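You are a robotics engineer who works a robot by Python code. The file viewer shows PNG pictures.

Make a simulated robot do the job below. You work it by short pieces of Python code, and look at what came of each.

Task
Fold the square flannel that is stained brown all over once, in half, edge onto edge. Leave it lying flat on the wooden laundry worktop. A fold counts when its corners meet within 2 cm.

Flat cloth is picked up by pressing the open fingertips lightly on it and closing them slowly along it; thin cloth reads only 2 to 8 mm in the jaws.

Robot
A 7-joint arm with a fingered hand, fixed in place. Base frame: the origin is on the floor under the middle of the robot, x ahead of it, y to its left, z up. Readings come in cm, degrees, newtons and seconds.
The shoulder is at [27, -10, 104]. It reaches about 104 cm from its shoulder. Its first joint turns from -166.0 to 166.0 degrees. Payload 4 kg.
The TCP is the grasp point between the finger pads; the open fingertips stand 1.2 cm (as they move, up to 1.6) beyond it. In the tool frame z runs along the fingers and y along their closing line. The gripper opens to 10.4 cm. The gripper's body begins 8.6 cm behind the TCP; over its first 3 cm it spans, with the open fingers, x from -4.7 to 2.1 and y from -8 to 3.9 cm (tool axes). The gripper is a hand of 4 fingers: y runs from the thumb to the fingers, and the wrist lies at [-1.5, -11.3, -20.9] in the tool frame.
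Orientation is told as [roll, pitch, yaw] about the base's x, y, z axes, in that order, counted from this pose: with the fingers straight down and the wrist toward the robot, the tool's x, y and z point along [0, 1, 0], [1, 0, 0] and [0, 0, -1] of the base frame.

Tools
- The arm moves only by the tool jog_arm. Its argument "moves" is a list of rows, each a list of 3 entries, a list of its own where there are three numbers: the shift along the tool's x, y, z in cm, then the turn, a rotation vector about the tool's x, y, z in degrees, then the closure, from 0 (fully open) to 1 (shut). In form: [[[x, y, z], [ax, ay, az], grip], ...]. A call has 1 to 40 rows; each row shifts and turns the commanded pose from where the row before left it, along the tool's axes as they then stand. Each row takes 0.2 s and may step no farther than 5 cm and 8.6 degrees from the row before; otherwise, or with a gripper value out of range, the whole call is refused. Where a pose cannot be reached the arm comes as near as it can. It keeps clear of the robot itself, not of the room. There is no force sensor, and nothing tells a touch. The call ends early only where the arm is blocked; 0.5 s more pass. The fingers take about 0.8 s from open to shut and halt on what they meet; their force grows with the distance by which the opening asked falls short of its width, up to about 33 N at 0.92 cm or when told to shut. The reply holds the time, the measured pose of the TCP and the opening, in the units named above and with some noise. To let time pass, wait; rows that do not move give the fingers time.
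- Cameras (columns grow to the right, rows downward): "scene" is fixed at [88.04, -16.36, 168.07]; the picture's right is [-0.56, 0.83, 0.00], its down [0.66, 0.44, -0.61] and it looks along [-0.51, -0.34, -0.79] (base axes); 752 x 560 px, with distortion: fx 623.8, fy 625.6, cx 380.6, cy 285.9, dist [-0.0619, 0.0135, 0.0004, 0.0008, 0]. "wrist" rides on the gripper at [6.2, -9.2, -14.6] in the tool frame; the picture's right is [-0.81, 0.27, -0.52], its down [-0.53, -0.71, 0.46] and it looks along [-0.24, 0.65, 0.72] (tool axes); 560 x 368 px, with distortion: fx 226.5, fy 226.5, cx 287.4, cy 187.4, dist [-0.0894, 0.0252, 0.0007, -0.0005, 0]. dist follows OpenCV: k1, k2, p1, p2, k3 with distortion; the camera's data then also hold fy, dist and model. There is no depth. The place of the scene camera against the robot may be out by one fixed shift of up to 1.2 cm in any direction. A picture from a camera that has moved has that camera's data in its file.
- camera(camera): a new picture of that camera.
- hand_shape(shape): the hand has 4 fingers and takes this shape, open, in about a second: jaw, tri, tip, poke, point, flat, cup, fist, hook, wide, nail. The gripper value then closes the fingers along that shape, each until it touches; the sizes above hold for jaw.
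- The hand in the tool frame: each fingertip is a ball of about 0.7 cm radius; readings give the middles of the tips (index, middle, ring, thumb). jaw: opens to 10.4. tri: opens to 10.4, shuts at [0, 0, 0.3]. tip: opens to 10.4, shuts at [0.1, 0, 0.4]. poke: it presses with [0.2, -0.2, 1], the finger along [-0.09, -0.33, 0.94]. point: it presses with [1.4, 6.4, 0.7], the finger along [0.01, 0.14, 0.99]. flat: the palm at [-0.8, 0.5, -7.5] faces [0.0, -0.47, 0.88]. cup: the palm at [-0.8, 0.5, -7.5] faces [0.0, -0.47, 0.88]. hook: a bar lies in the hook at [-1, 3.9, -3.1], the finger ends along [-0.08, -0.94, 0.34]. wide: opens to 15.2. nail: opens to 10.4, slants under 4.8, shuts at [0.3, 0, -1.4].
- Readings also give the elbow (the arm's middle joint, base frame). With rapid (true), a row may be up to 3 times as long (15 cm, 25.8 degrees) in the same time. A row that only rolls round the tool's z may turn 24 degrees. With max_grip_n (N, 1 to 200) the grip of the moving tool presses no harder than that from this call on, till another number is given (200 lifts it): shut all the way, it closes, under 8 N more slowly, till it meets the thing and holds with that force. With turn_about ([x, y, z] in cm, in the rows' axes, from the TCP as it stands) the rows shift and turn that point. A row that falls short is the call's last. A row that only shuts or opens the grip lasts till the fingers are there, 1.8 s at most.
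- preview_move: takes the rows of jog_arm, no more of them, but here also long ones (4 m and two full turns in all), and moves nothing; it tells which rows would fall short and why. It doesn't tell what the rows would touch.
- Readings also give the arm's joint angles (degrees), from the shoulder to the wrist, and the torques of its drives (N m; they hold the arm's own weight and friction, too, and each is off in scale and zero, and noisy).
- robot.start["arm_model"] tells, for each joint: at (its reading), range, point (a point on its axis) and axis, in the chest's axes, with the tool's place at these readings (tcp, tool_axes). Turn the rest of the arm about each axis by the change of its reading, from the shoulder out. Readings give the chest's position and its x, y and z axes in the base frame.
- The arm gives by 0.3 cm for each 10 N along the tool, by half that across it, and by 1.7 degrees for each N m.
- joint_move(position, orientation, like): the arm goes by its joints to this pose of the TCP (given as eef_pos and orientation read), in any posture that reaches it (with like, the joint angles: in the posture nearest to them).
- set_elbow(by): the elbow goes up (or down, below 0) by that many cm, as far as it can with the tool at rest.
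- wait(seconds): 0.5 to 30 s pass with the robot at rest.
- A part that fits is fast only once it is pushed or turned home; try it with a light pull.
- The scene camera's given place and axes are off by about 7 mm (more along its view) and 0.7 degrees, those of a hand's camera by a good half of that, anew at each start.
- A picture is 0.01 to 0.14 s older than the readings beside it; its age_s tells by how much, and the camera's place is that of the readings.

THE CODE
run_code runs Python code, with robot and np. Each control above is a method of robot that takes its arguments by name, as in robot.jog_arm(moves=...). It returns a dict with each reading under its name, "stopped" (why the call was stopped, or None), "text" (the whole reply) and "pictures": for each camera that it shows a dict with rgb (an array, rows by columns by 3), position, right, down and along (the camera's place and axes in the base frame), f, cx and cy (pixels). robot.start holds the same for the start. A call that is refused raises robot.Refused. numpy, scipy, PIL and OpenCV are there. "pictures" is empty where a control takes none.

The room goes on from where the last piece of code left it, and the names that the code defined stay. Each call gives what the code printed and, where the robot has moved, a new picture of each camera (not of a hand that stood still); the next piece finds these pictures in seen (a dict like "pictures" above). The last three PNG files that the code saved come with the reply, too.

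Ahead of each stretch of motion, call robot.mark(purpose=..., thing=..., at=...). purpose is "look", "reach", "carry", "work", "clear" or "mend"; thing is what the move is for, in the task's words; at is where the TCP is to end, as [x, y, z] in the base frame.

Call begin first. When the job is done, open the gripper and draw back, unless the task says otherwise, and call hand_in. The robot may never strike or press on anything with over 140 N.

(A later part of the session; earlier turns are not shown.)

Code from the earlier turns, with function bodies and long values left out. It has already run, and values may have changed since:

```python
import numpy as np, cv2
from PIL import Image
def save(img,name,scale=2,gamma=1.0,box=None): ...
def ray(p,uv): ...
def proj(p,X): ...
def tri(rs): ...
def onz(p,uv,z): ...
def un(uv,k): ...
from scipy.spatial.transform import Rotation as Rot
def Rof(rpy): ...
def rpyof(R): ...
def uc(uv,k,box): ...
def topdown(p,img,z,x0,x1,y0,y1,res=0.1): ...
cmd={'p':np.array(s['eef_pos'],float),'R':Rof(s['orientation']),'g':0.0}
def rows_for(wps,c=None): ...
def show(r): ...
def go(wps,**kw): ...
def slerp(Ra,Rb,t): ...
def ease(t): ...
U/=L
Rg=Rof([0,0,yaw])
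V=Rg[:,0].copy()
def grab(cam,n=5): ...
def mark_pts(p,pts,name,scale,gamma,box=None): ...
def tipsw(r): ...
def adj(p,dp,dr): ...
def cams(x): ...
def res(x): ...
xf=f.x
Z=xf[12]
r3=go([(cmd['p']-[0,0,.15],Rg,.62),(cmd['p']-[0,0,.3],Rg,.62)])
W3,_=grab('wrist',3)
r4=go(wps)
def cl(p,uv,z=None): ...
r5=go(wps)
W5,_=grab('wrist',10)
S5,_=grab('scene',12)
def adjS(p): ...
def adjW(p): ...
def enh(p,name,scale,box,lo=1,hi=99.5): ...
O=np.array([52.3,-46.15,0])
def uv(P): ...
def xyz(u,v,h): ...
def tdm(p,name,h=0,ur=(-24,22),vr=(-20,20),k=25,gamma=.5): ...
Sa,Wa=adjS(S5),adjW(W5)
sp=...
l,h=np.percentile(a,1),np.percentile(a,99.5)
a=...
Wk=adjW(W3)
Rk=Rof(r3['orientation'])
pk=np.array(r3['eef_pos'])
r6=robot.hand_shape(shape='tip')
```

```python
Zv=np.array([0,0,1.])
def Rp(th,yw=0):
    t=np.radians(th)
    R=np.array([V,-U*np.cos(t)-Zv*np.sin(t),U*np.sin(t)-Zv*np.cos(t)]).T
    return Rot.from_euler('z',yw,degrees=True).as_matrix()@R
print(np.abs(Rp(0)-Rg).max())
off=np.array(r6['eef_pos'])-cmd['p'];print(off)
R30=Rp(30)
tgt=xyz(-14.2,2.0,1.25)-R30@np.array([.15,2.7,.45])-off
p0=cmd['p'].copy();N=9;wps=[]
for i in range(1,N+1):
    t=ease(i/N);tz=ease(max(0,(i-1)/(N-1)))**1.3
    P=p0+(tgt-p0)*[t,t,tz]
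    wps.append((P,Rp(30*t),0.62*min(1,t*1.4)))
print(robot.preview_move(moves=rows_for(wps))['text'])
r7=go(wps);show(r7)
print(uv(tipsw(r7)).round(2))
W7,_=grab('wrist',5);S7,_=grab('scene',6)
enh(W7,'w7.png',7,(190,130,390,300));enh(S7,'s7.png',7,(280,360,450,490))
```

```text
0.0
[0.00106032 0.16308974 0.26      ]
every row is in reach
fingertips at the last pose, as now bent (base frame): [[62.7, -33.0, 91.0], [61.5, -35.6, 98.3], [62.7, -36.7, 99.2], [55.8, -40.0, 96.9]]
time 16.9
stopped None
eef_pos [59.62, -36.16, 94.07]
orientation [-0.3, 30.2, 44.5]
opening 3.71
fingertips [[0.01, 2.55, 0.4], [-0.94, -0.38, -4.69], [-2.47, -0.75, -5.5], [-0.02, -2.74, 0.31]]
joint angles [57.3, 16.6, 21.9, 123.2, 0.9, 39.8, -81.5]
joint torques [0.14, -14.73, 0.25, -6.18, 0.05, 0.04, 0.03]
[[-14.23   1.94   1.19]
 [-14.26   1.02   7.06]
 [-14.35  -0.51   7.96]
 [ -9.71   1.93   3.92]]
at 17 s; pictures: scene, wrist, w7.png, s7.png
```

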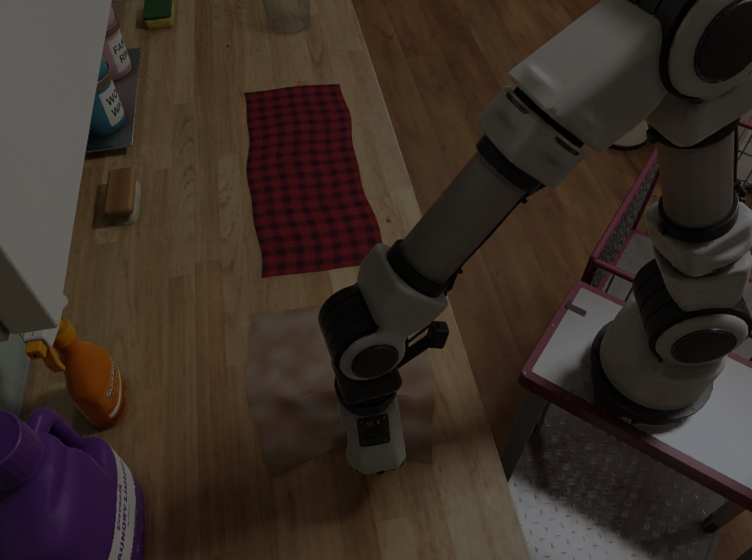

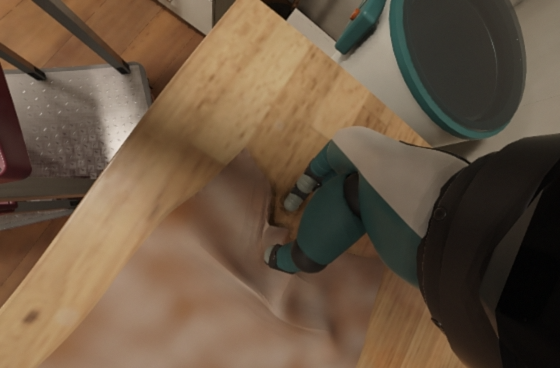

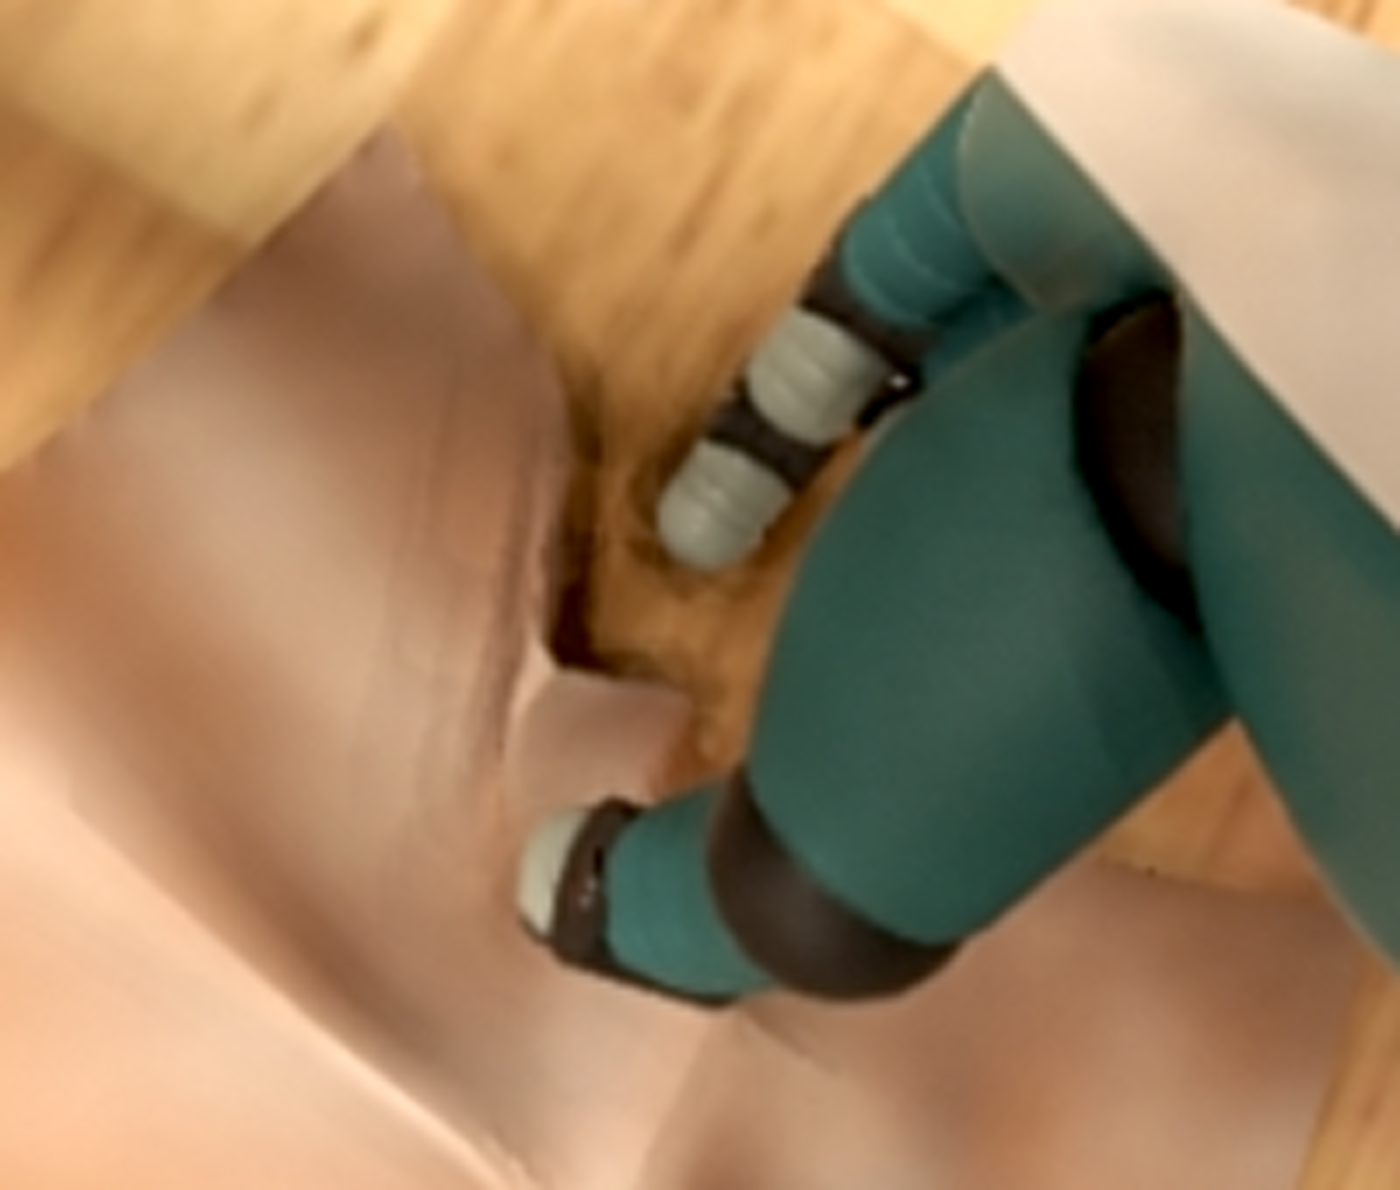

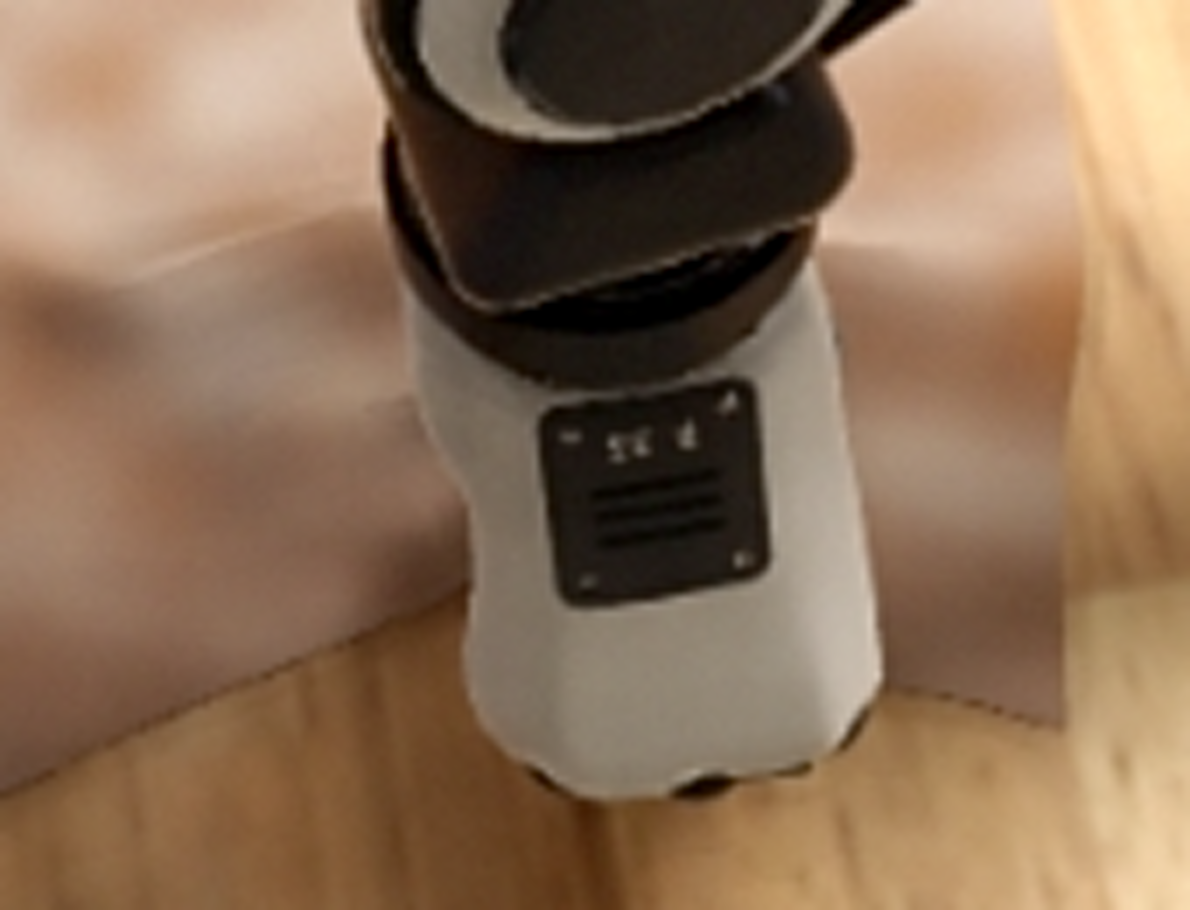

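```python
Wb=adjW(W7)
for n,a,b in [('C',(475,100),(388,122)),('k',(632,295),(560,385)),('r',(645,388),(552,660)),('l',(745,445),(688,692)),('l0',(760,555),(712,758))]:
    X,e=tri([ray(Wa,uc(a,7,(160,140))),ray(Wb,uc(b,7,(190,130)))]);print(n,uv(X).round(2),np.round(e,2))
def wpx(p,P,box,k): return ((proj(p,np.array(P))-box+.5)*k-.5).round()
print(wpx(Wb,tipsw(r7)[[0,3]],(190,130),7))
print(wpx(Wb,[xyz(-11.2,1.7,.9),xyz(-11.4,2.8,2.4),xyz(-12,1.7,2.4),xyz(-12.2,.6,2)],(190,130),7))
print('contact tip height earlier',uv(tipsw(r3)).round(2))
```

```text
C [-16.46   7.87   0.39] [0.04 0.04]
k [-14.89   3.91  -0.  ] [0.18 0.18]
r [-11.64   3.06   2.46] [0.09 0.09]
l [-12.16   1.12   1.82] [0.04 0.04]
l0 [-1.164e+01 -3.400e-01 -1.000e-02] [0.01 0.01]
[[697. 511.]
 [573. 881.]]
[[588. 726.]
 [552. 686.]
 [654. 686.]
 [726. 710.]]
contact tip height earlier [[-12.25   1.15   0.67]
 [-12.19  -0.49   0.61]
 [-12.37  -2.12   1.02]
 [ -6.73   0.65   0.66]]
at 17 s; pictures: none, as the robot has not moved
```

```python
off=np.array(r7['eef_pos'])-cmd['p'];print(off)
def tcp_for_index(u,v,h,g,R): return xyz(u,v,h)-R@np.array([0.0,0.6+5.2*(1-g),0.4])-off
path=[(-13.8,1.97,1.0,.62),(-13.1,2.0,.85,.62),(-12.3,2.0,.78,.66),(-11.6,1.97,.75,.70),(-11.1,1.92,.75,.74),(-10.9,1.9,.75,.78),(-10.85,1.9,.78,.82),(-10.8,1.9,.82,.86),(-10.8,1.9,.88,.90),(-10.8,1.9,.95,.94)]
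wps=[(tcp_for_index(u,v,h,g,R30),R30,g) for u,v,h,g in path]
r8=go(wps,max_grip_n=6);show(r8)
print(uv(tipsw(r8)).round(2))
W8,_=grab('wrist',5)
enh(W8,'w8.png',7,(190,130,390,300))
```

```text
[0.03726368 0.33179234 0.08456492]
time 19.3
stopped None
eef_pos [57.99, -37.79, 92.94]
orientation [-0.3, 30.1, 44.5]
opening 0.89
fingertips [[0.17, 0.82, 0.33], [-0.94, -0.38, -4.69], [-2.47, -0.75, -5.5], [0.03, -0.96, 0.17]]
joint angles [59.3, 17.5, 21.2, 124.0, 0.9, 38.4, -84.3]
joint torques [-0.34, -14.5, 0.28, -6.15, 0.08, 0.01, -0.01]
[[-10.47   2.1    0.99]
 [-11.95   1.01   5.94]
 [-12.03  -0.52   6.83]
 [ -9.01   1.97   2.02]]
at 19 s; pictures: scene, wrist, w8.png
```

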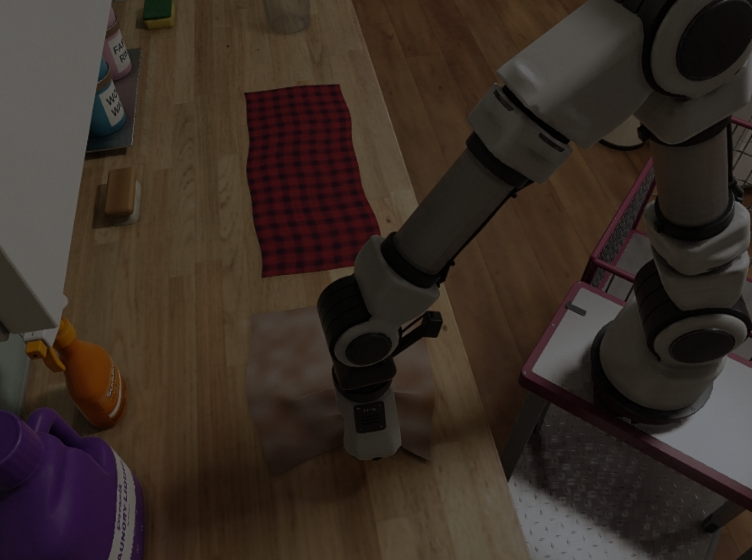

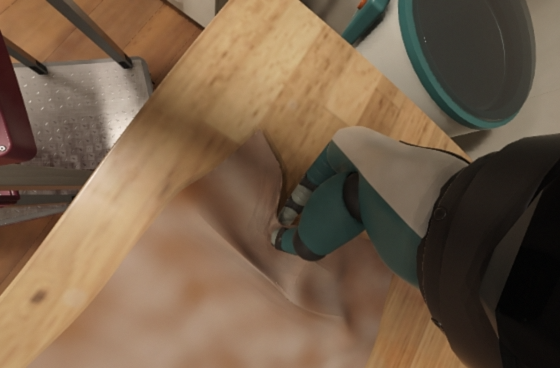

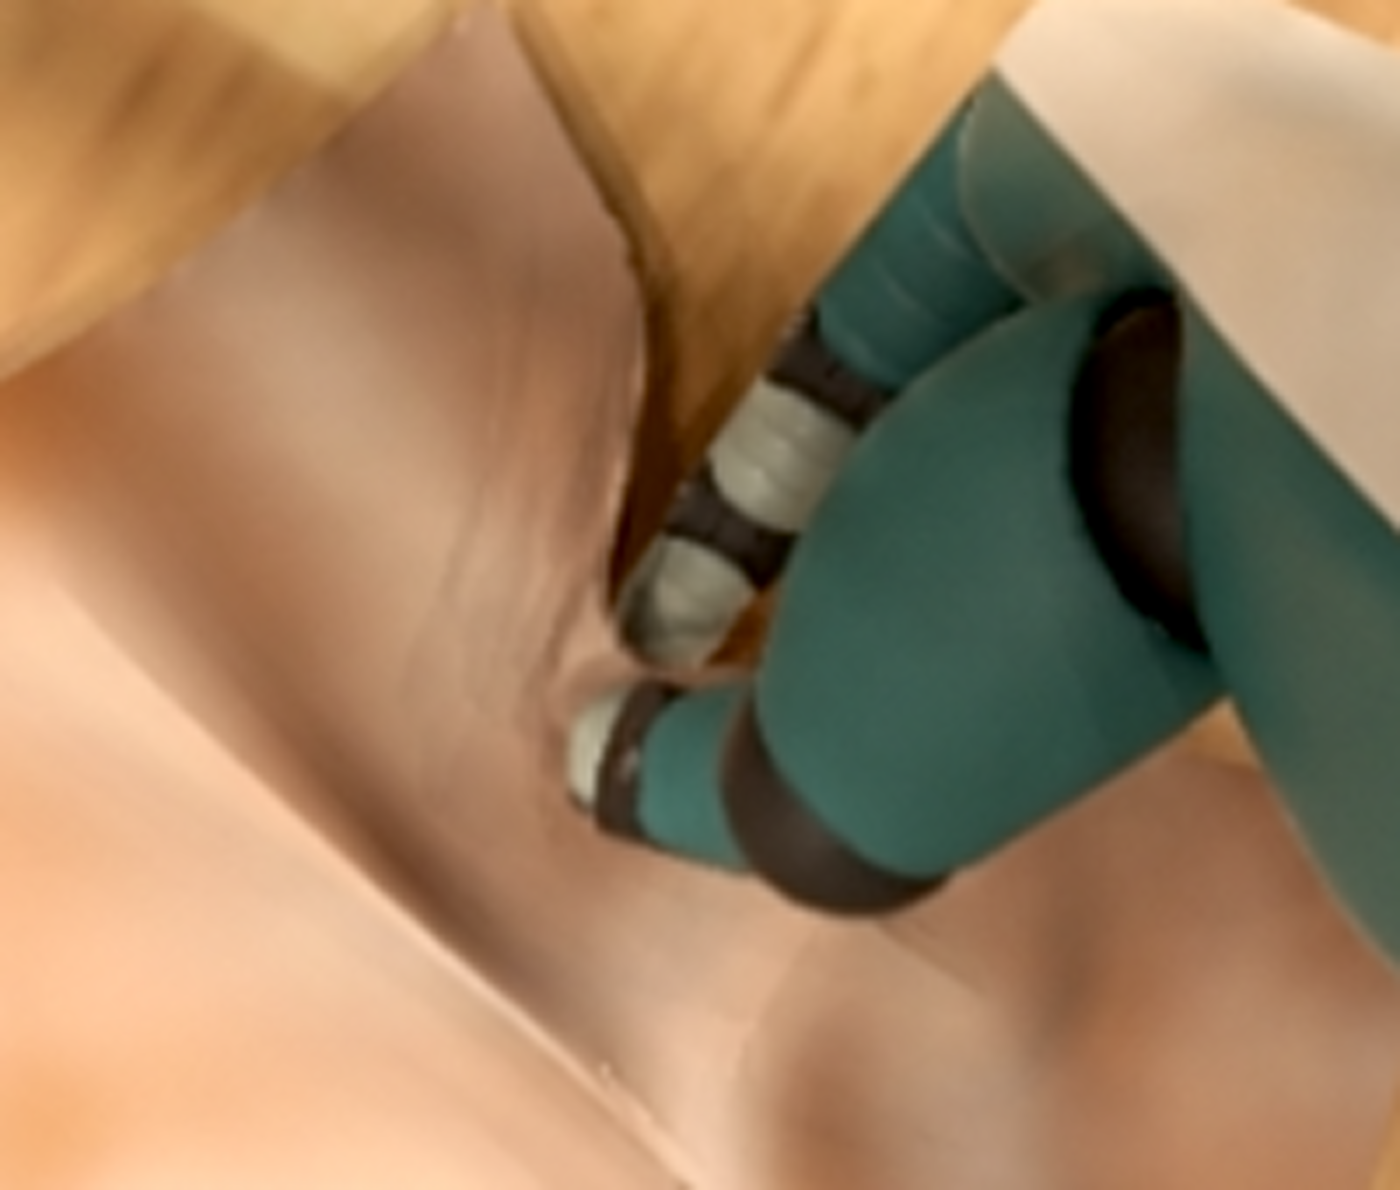

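```python
Wc=adjW(W8);Rk=Rof(r8['orientation']);pk=np.array(r8['eef_pos'])
print(wpx(Wc,list(tipsw(r8)[[0,3]])+[pk+Rk@np.array([.1,-.05,z]) for z in (.3,-.2,-.7,-1.2,-1.7)],(190,130),7))
for q in [(615,630),(650,662),(700,666),(750,668)]:
    o,d=ray(Wc,uc(q,7,(190,130)));o=Rk.T@(o-pk);d=Rk.T@d
    print(q,[(o+d*(yy-o[1])/d[1]).round(2) for yy in (-.3,0,.3)])
enh(W8,'w8.png',16,(255,200,320,260))
```

```text
[[641. 614.]
 [613. 739.]
 [626. 675.]
 [647. 660.]
 [669. 645.]
 [692. 630.]
 [716. 613.]]
(615, 630) [array([ 0.8 , -0.3 , -0.78]), array([ 0.64,  0.  , -0.32]), array([0.49, 0.3 , 0.13])]
(650, 662) [array([ 0.21, -0.3 , -0.58]), array([ 0.03,  0.  , -0.12]), array([-0.15,  0.3 ,  0.34])]
(700, 666) [array([-0.19, -0.3 , -1.04]), array([-0.39,  0.  , -0.59]), array([-0.58,  0.3 , -0.14])]
(750, 668) [array([-0.57, -0.3 , -1.51]), array([-0.77,  0.  , -1.07]), array([-0.98,  0.3 , -0.64])]
at 19 s; pictures: w8.png
```

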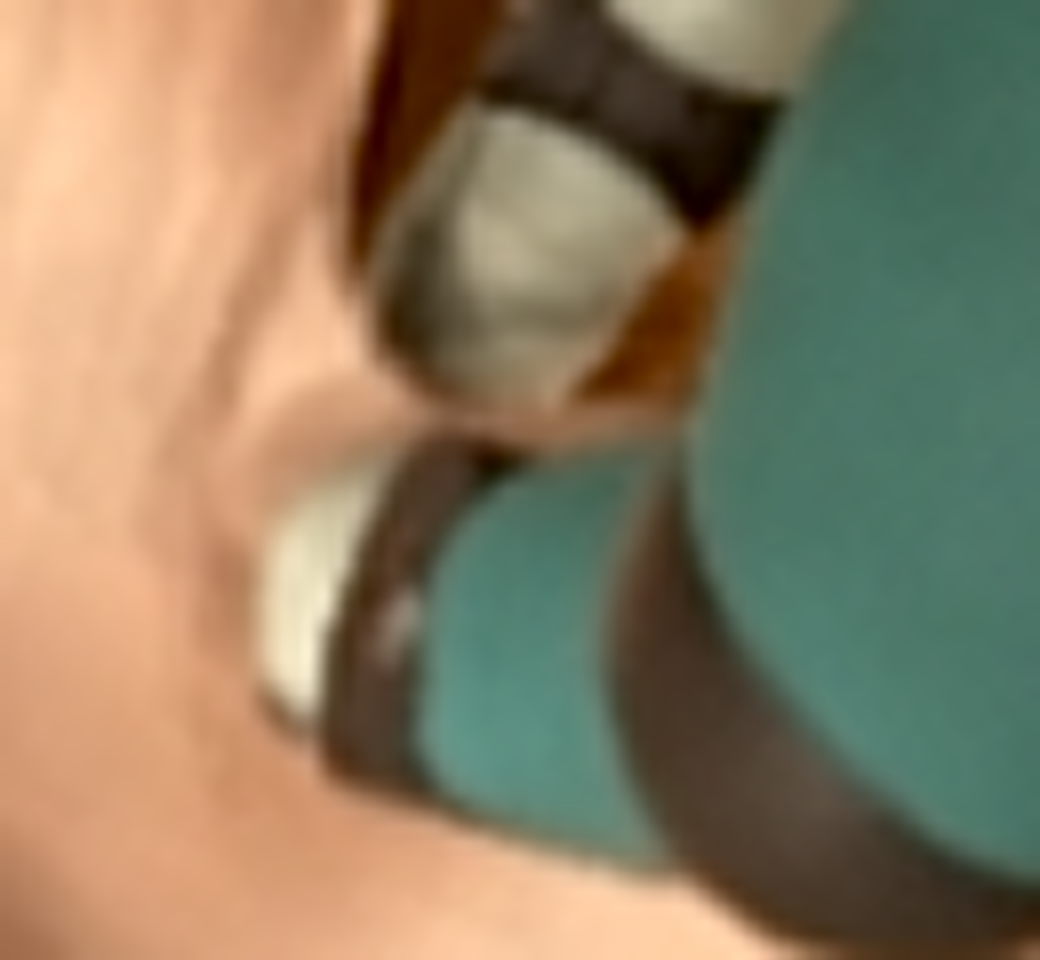

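```python
a=W8['rgb'][110:300,190:390].astype(np.float32);l,h=np.percentile(a,1),np.percentile(a,99.5)
a=np.ascontiguousarray(cv2.resize(((a-l)/(h-l)).clip(0,1)**0.8*255,None,fx=6,fy=6,interpolation=cv2.INTER_CUBIC).clip(0,255).astype(np.uint8))
old=[xyz(-16.46,7.87,.39),xyz(-14.89,3.91,0),xyz(-11.64,3.06,2.46),xyz(-12.16,1.12,1.82),xyz(-11.64,-.34,0),xyz(-14.6,-12.1,0)]
w=wpx(Wc,old,(190,110),6).astype(int);cv2.polylines(a,[w.reshape(-1,1,2)],False,(0,255,0),1)
for ww in w: cv2.circle(a,tuple(int(t) for t in ww),4,(0,255,0),-1)
Image.fromarray(a).save('w8.png')
for q in [(625,240),(640,380),(612,560),(615,630),(650,662),(700,666),(750,668)]:
    print(q,[uv(onz(Wc,uc(q,7,(190,130)),Z+hh))[:2].round(1).tolist() for hh in (0,1,2,3,4)])
S8,_=grab('scene',6);enh(S8,'s8.png',7,(280,360,450,490))
```

```text
(625, 240) [[-14.5, 4.5], [-14.3, 4.6], [-14.0, 4.8], [-13.7, 5.0], [-13.4, 5.2]]
(640, 380) [[-13.1, 3.4], [-12.9, 3.6], [-12.7, 3.8], [-12.5, 4.1], [-12.3, 4.3]]
(612, 560) [[-10.9, 2.5], [-10.8, 2.8], [-10.8, 3.0], [-10.7, 3.3], [-10.6, 3.6]]
(615, 630) [[-10.2, 2.0], [-10.1, 2.3], [-10.1, 2.6], [-10.0, 2.9], [-10.0, 3.2]]
(650, 662) [[-10.1, 1.4], [-10.0, 1.7], [-10.0, 2.0], [-9.9, 2.4], [-9.9, 2.7]]
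(700, 666) [[-10.4, 0.8], [-10.3, 1.1], [-10.2, 1.5], [-10.2, 1.8], [-10.1, 2.2]]
(750, 668) [[-10.7, 0.1], [-10.6, 0.5], [-10.5, 0.9], [-10.4, 1.3], [-10.4, 1.7]]
at 19 s; pictures: w8.png, s8.png
```

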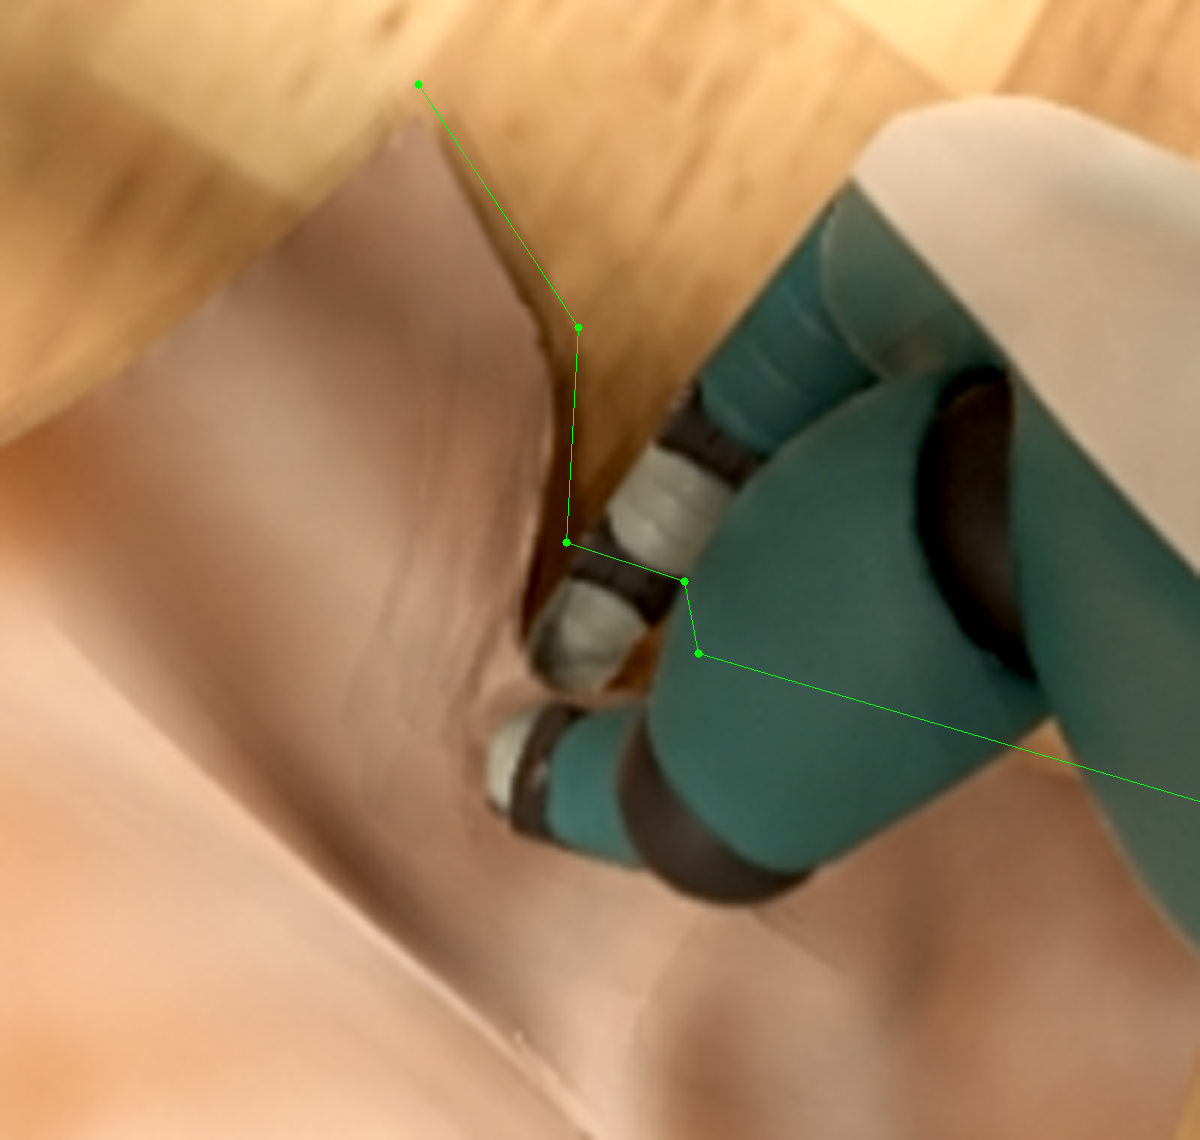

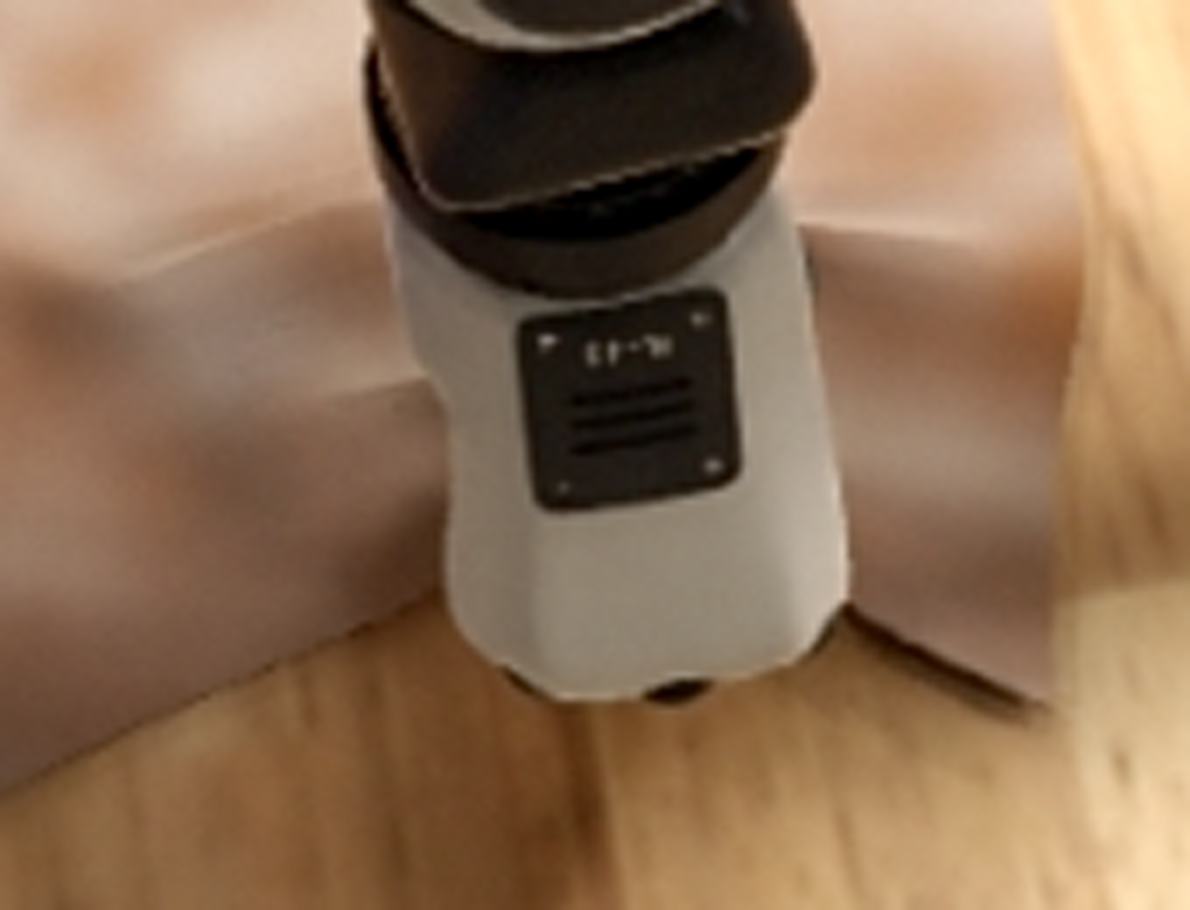

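```python
r9=go([(cmd['p'].copy(),R30,0.98)],max_grip_n=6);show(r9)
print(uv(tipsw(r9)).round(2))
W9,_=grab('wrist',5)
enh(W9,'w9.png',9,(220,160,360,280))
```

```text
time 20.7
stopped None
eef_pos [57.99, -37.79, 92.96]
orientation [-0.3, 30.1, 44.5]
opening 0.57
fingertips [[0.21, 0.54, 0.34], [-0.92, -0.34, -5.31], [-2.49, -0.71, -6.03], [-0.03, -0.9, 0.16]]
joint angles [59.4, 17.5, 21.2, 124.1, 0.9, 38.4, -84.4]
joint torques [-0.35, -14.49, 0.31, -6.02, 0.08, 0.04, 0.03]
[[-10.22   2.14   1.14]
 [-12.29   1.03   6.47]
 [-12.33  -0.53   7.29]
 [ -9.07   1.91   2.02]]
at 21 s; pictures: scene, wrist, w9.png
```

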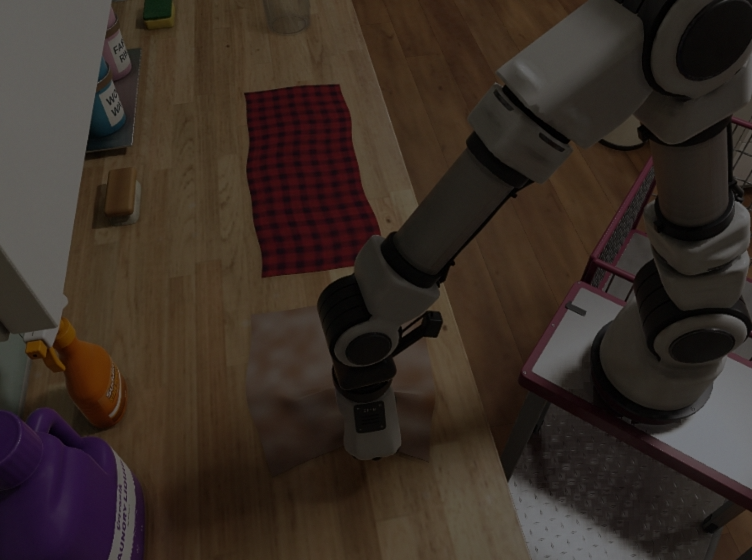

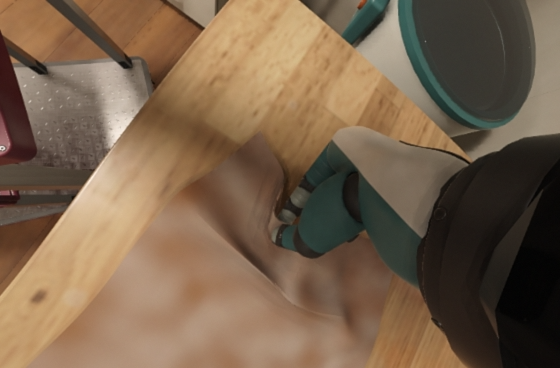

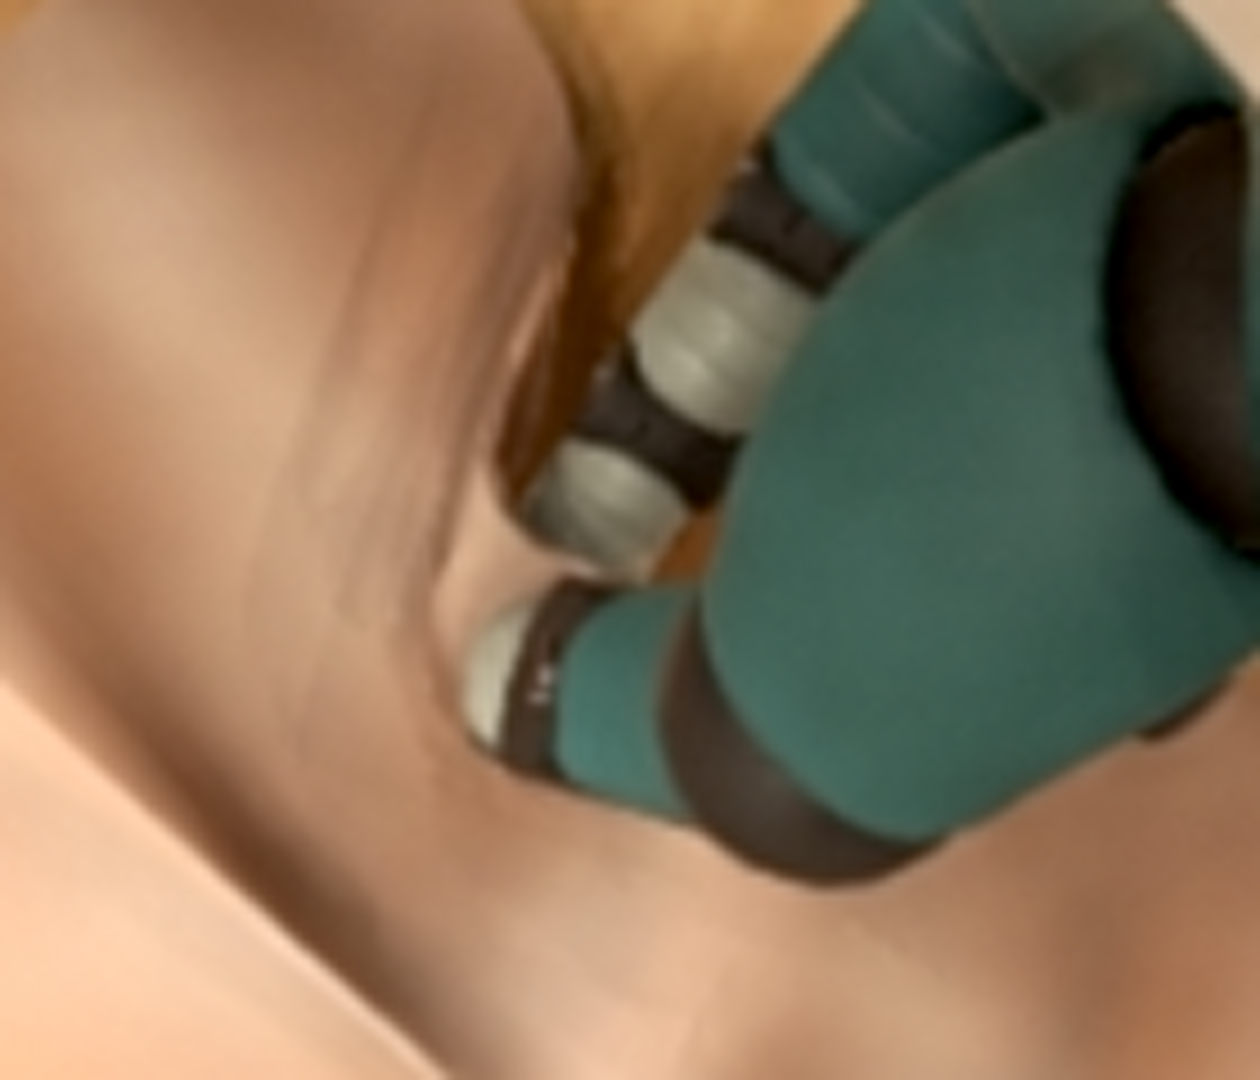

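```python
PIN=np.array([0.1,-0.18,0.25])
off=np.array(r9['eef_pos'])-cmd['p'];print(off)
def pinch_at(u,v,h,R): return xyz(u,v,h)-R@PIN-off
print(uv(np.array(r9['eef_pos'])+R30@PIN))
G=0.98
path=[(-9.65,2.03,1.9,30),(-9.6,2.03,2.6,29),(-9.45,2.03,3.6,27),(-9.2,2.03,4.8,24),(-8.8,2.03,6.1,21),(-8.25,2.03,7.4,18),(-7.55,2.03,8.6,15),(-6.8,2.03,9.6,12),(-6.2,2.03,10.2,10),(-5.9,2.03,10.5,9)]
robot.mark(purpose='work',thing='brown stained flannel: fold it in half',at=xyz(8.4,2.8,2).tolist())
r10=go([(pinch_at(u,v,h,Rp(t)),Rp(t),G) for u,v,h,t in path]);show(r10)
W10,_=grab('wrist',4);S10,_=grab('scene',6)
enh(W10,'w.png',3,(0,0,560,368));enh(S10,'s.png',5,(230,260,490,500))
```

```text
[-0.18832167  0.15576726  0.03643111]
[-9.64516032  2.03373543  1.57777   ]
time 23.5
stopped None
eef_pos [55.32, -40.46, 102.12]
orientation [0.0, 9.1, 44.7]
opening 0.53
fingertips [[0.25, 0.6, 0.33], [-0.91, -0.16, -5.82], [-2.49, -0.42, -6.62], [-0.03, -0.9, 0.16]]
joint angles [79.0, 11.5, 24.2, 117.7, 26.7, 59.6, -115.0]
joint torques [-0.6, -12.31, 0.24, -7.14, 0.44, 0.36, 0.11]
at 24 s; pictures: scene, wrist, w.png, s.png
```

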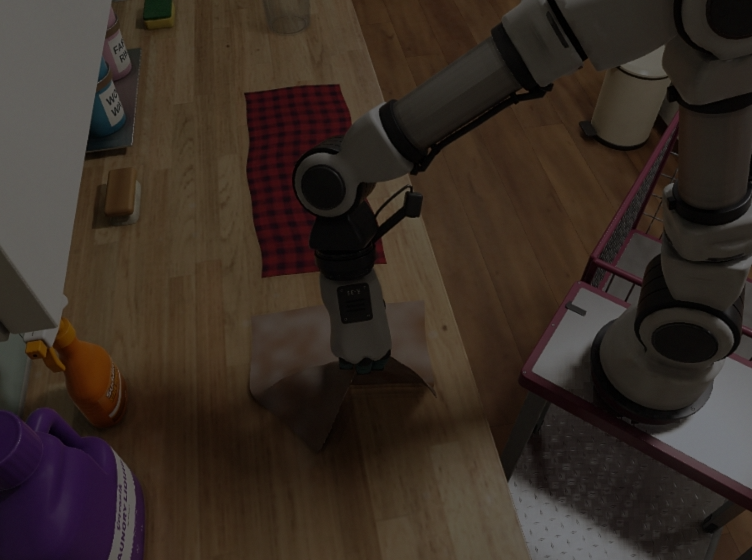

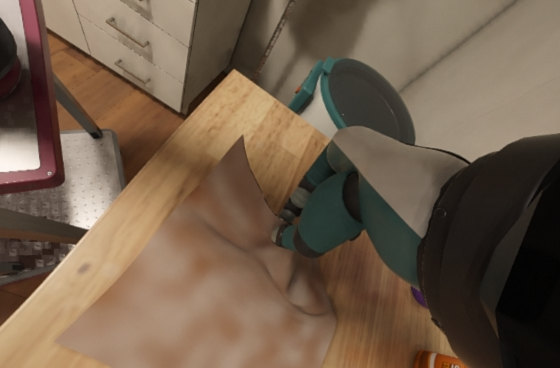

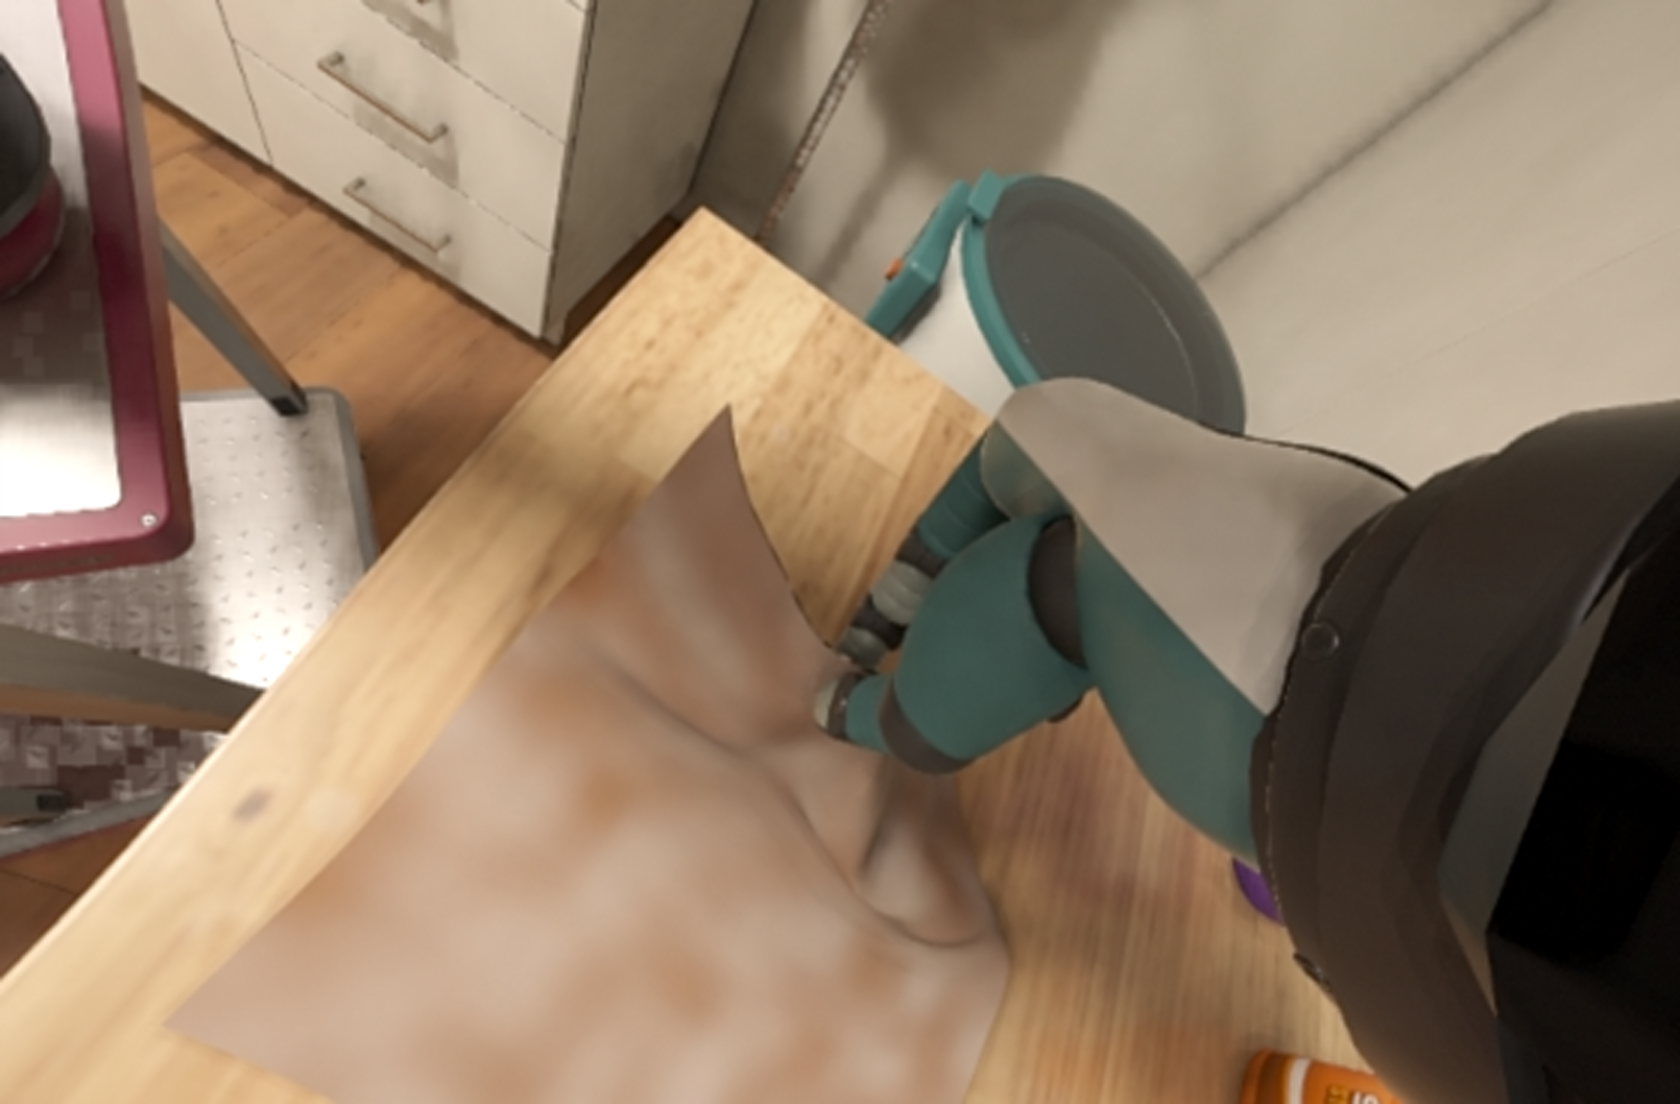

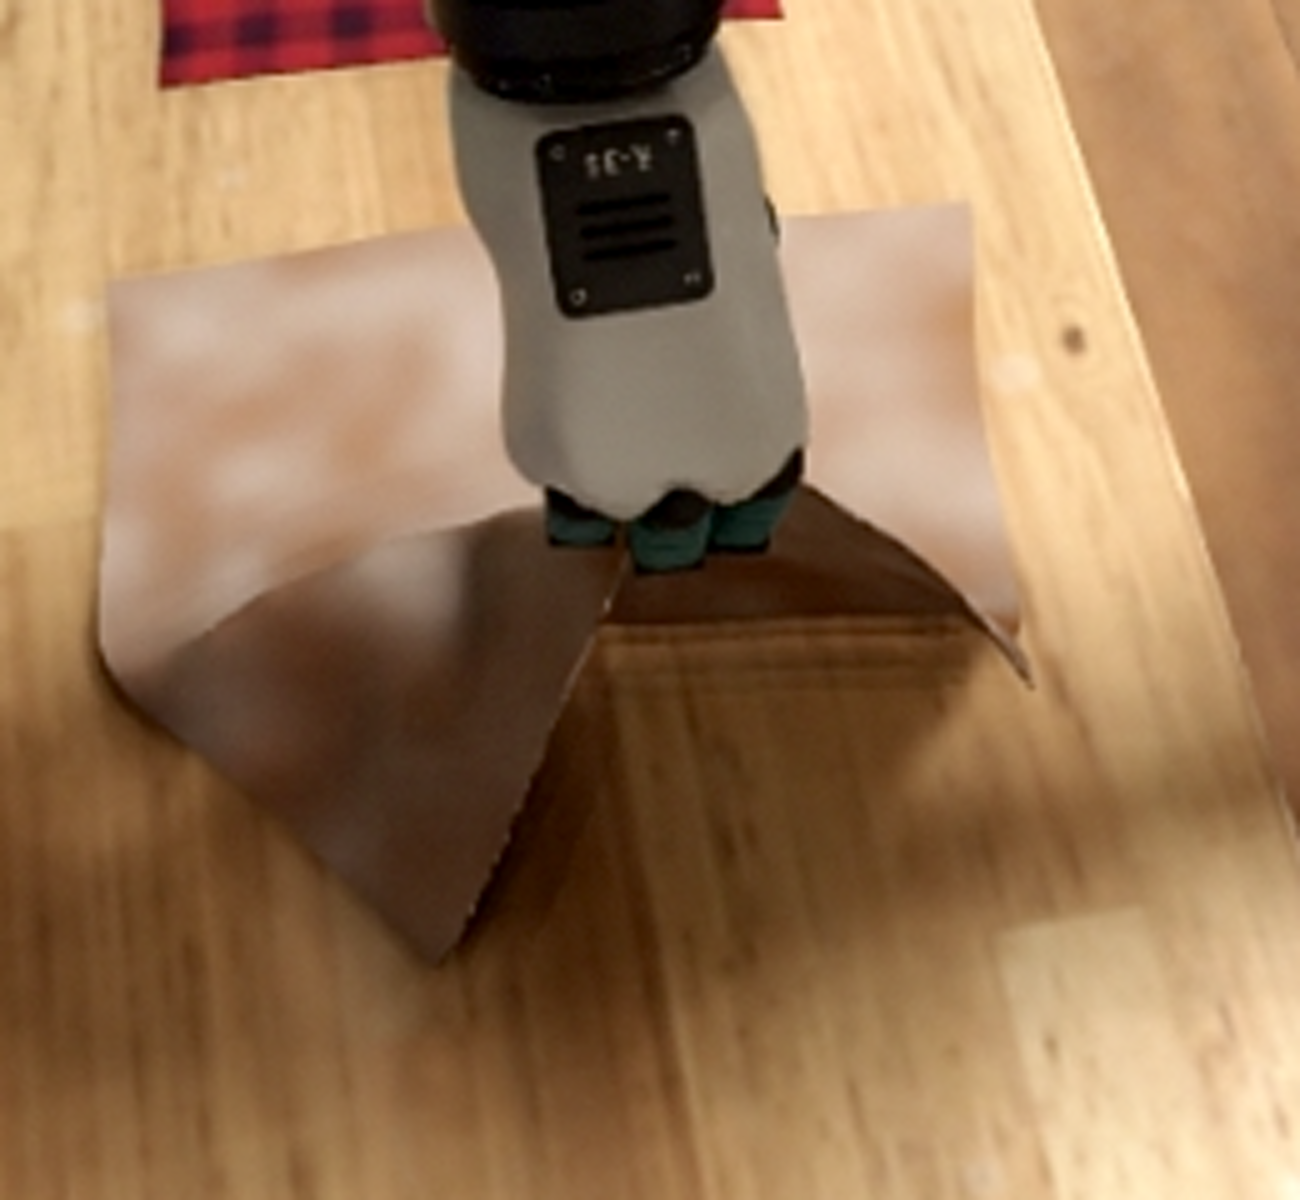

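```python
path=[(-5.5,2.05,10.9,8),(-4.6,2.1,11.6,5),(-3.3,2.15,12.2,2),(-1.7,2.25,12.5,-2),(0,2.35,12.3,-6),(1.6,2.45,11.7,-10),(3.0,2.5,10.8,-14),(4.1,2.55,9.8,-17),(4.8,2.6,9.0,-19),(5.1,2.6,8.6,-20)]
wps=[(pinch_at(u,v,h,Rp(t)),Rp(t),G) for u,v,h,t in path]
print(robot.preview_move(moves=rows_for(wps))['text'])
r11=go(wps);show(r11)
W11,_=grab('wrist',4);S11,_=grab('scene',6)
enh(W11,'w.png',3,(0,0,560,368));enh(S11,'s.png',5,(230,240,490,470))
```

```text
every row is in reach
fingertips at the last pose, as now bent (base frame): [[47.4, -47.2, 100.2], [46.1, -50.0, 105.7], [46.9, -51.5, 106.3], [46.5, -48.4, 99.8]]
time 26.3
stopped None
eef_pos [47.07, -47.88, 100.36]
orientation [-0.2, -19.8, 44.6]
opening 0.49
fingertips [[0.25, 0.6, 0.33], [-0.91, -0.16, -5.82], [-2.49, -0.42, -6.62], [-0.03, -0.9, 0.16]]
joint angles [98.2, 28.0, 22.2, 108.7, 36.9, 81.6, -138.3]
joint torques [-0.72, -17.92, 1.27, -6.39, 0.55, 0.7, 0.05]
at 27 s; pictures: scene, wrist, w.png, s.png
```

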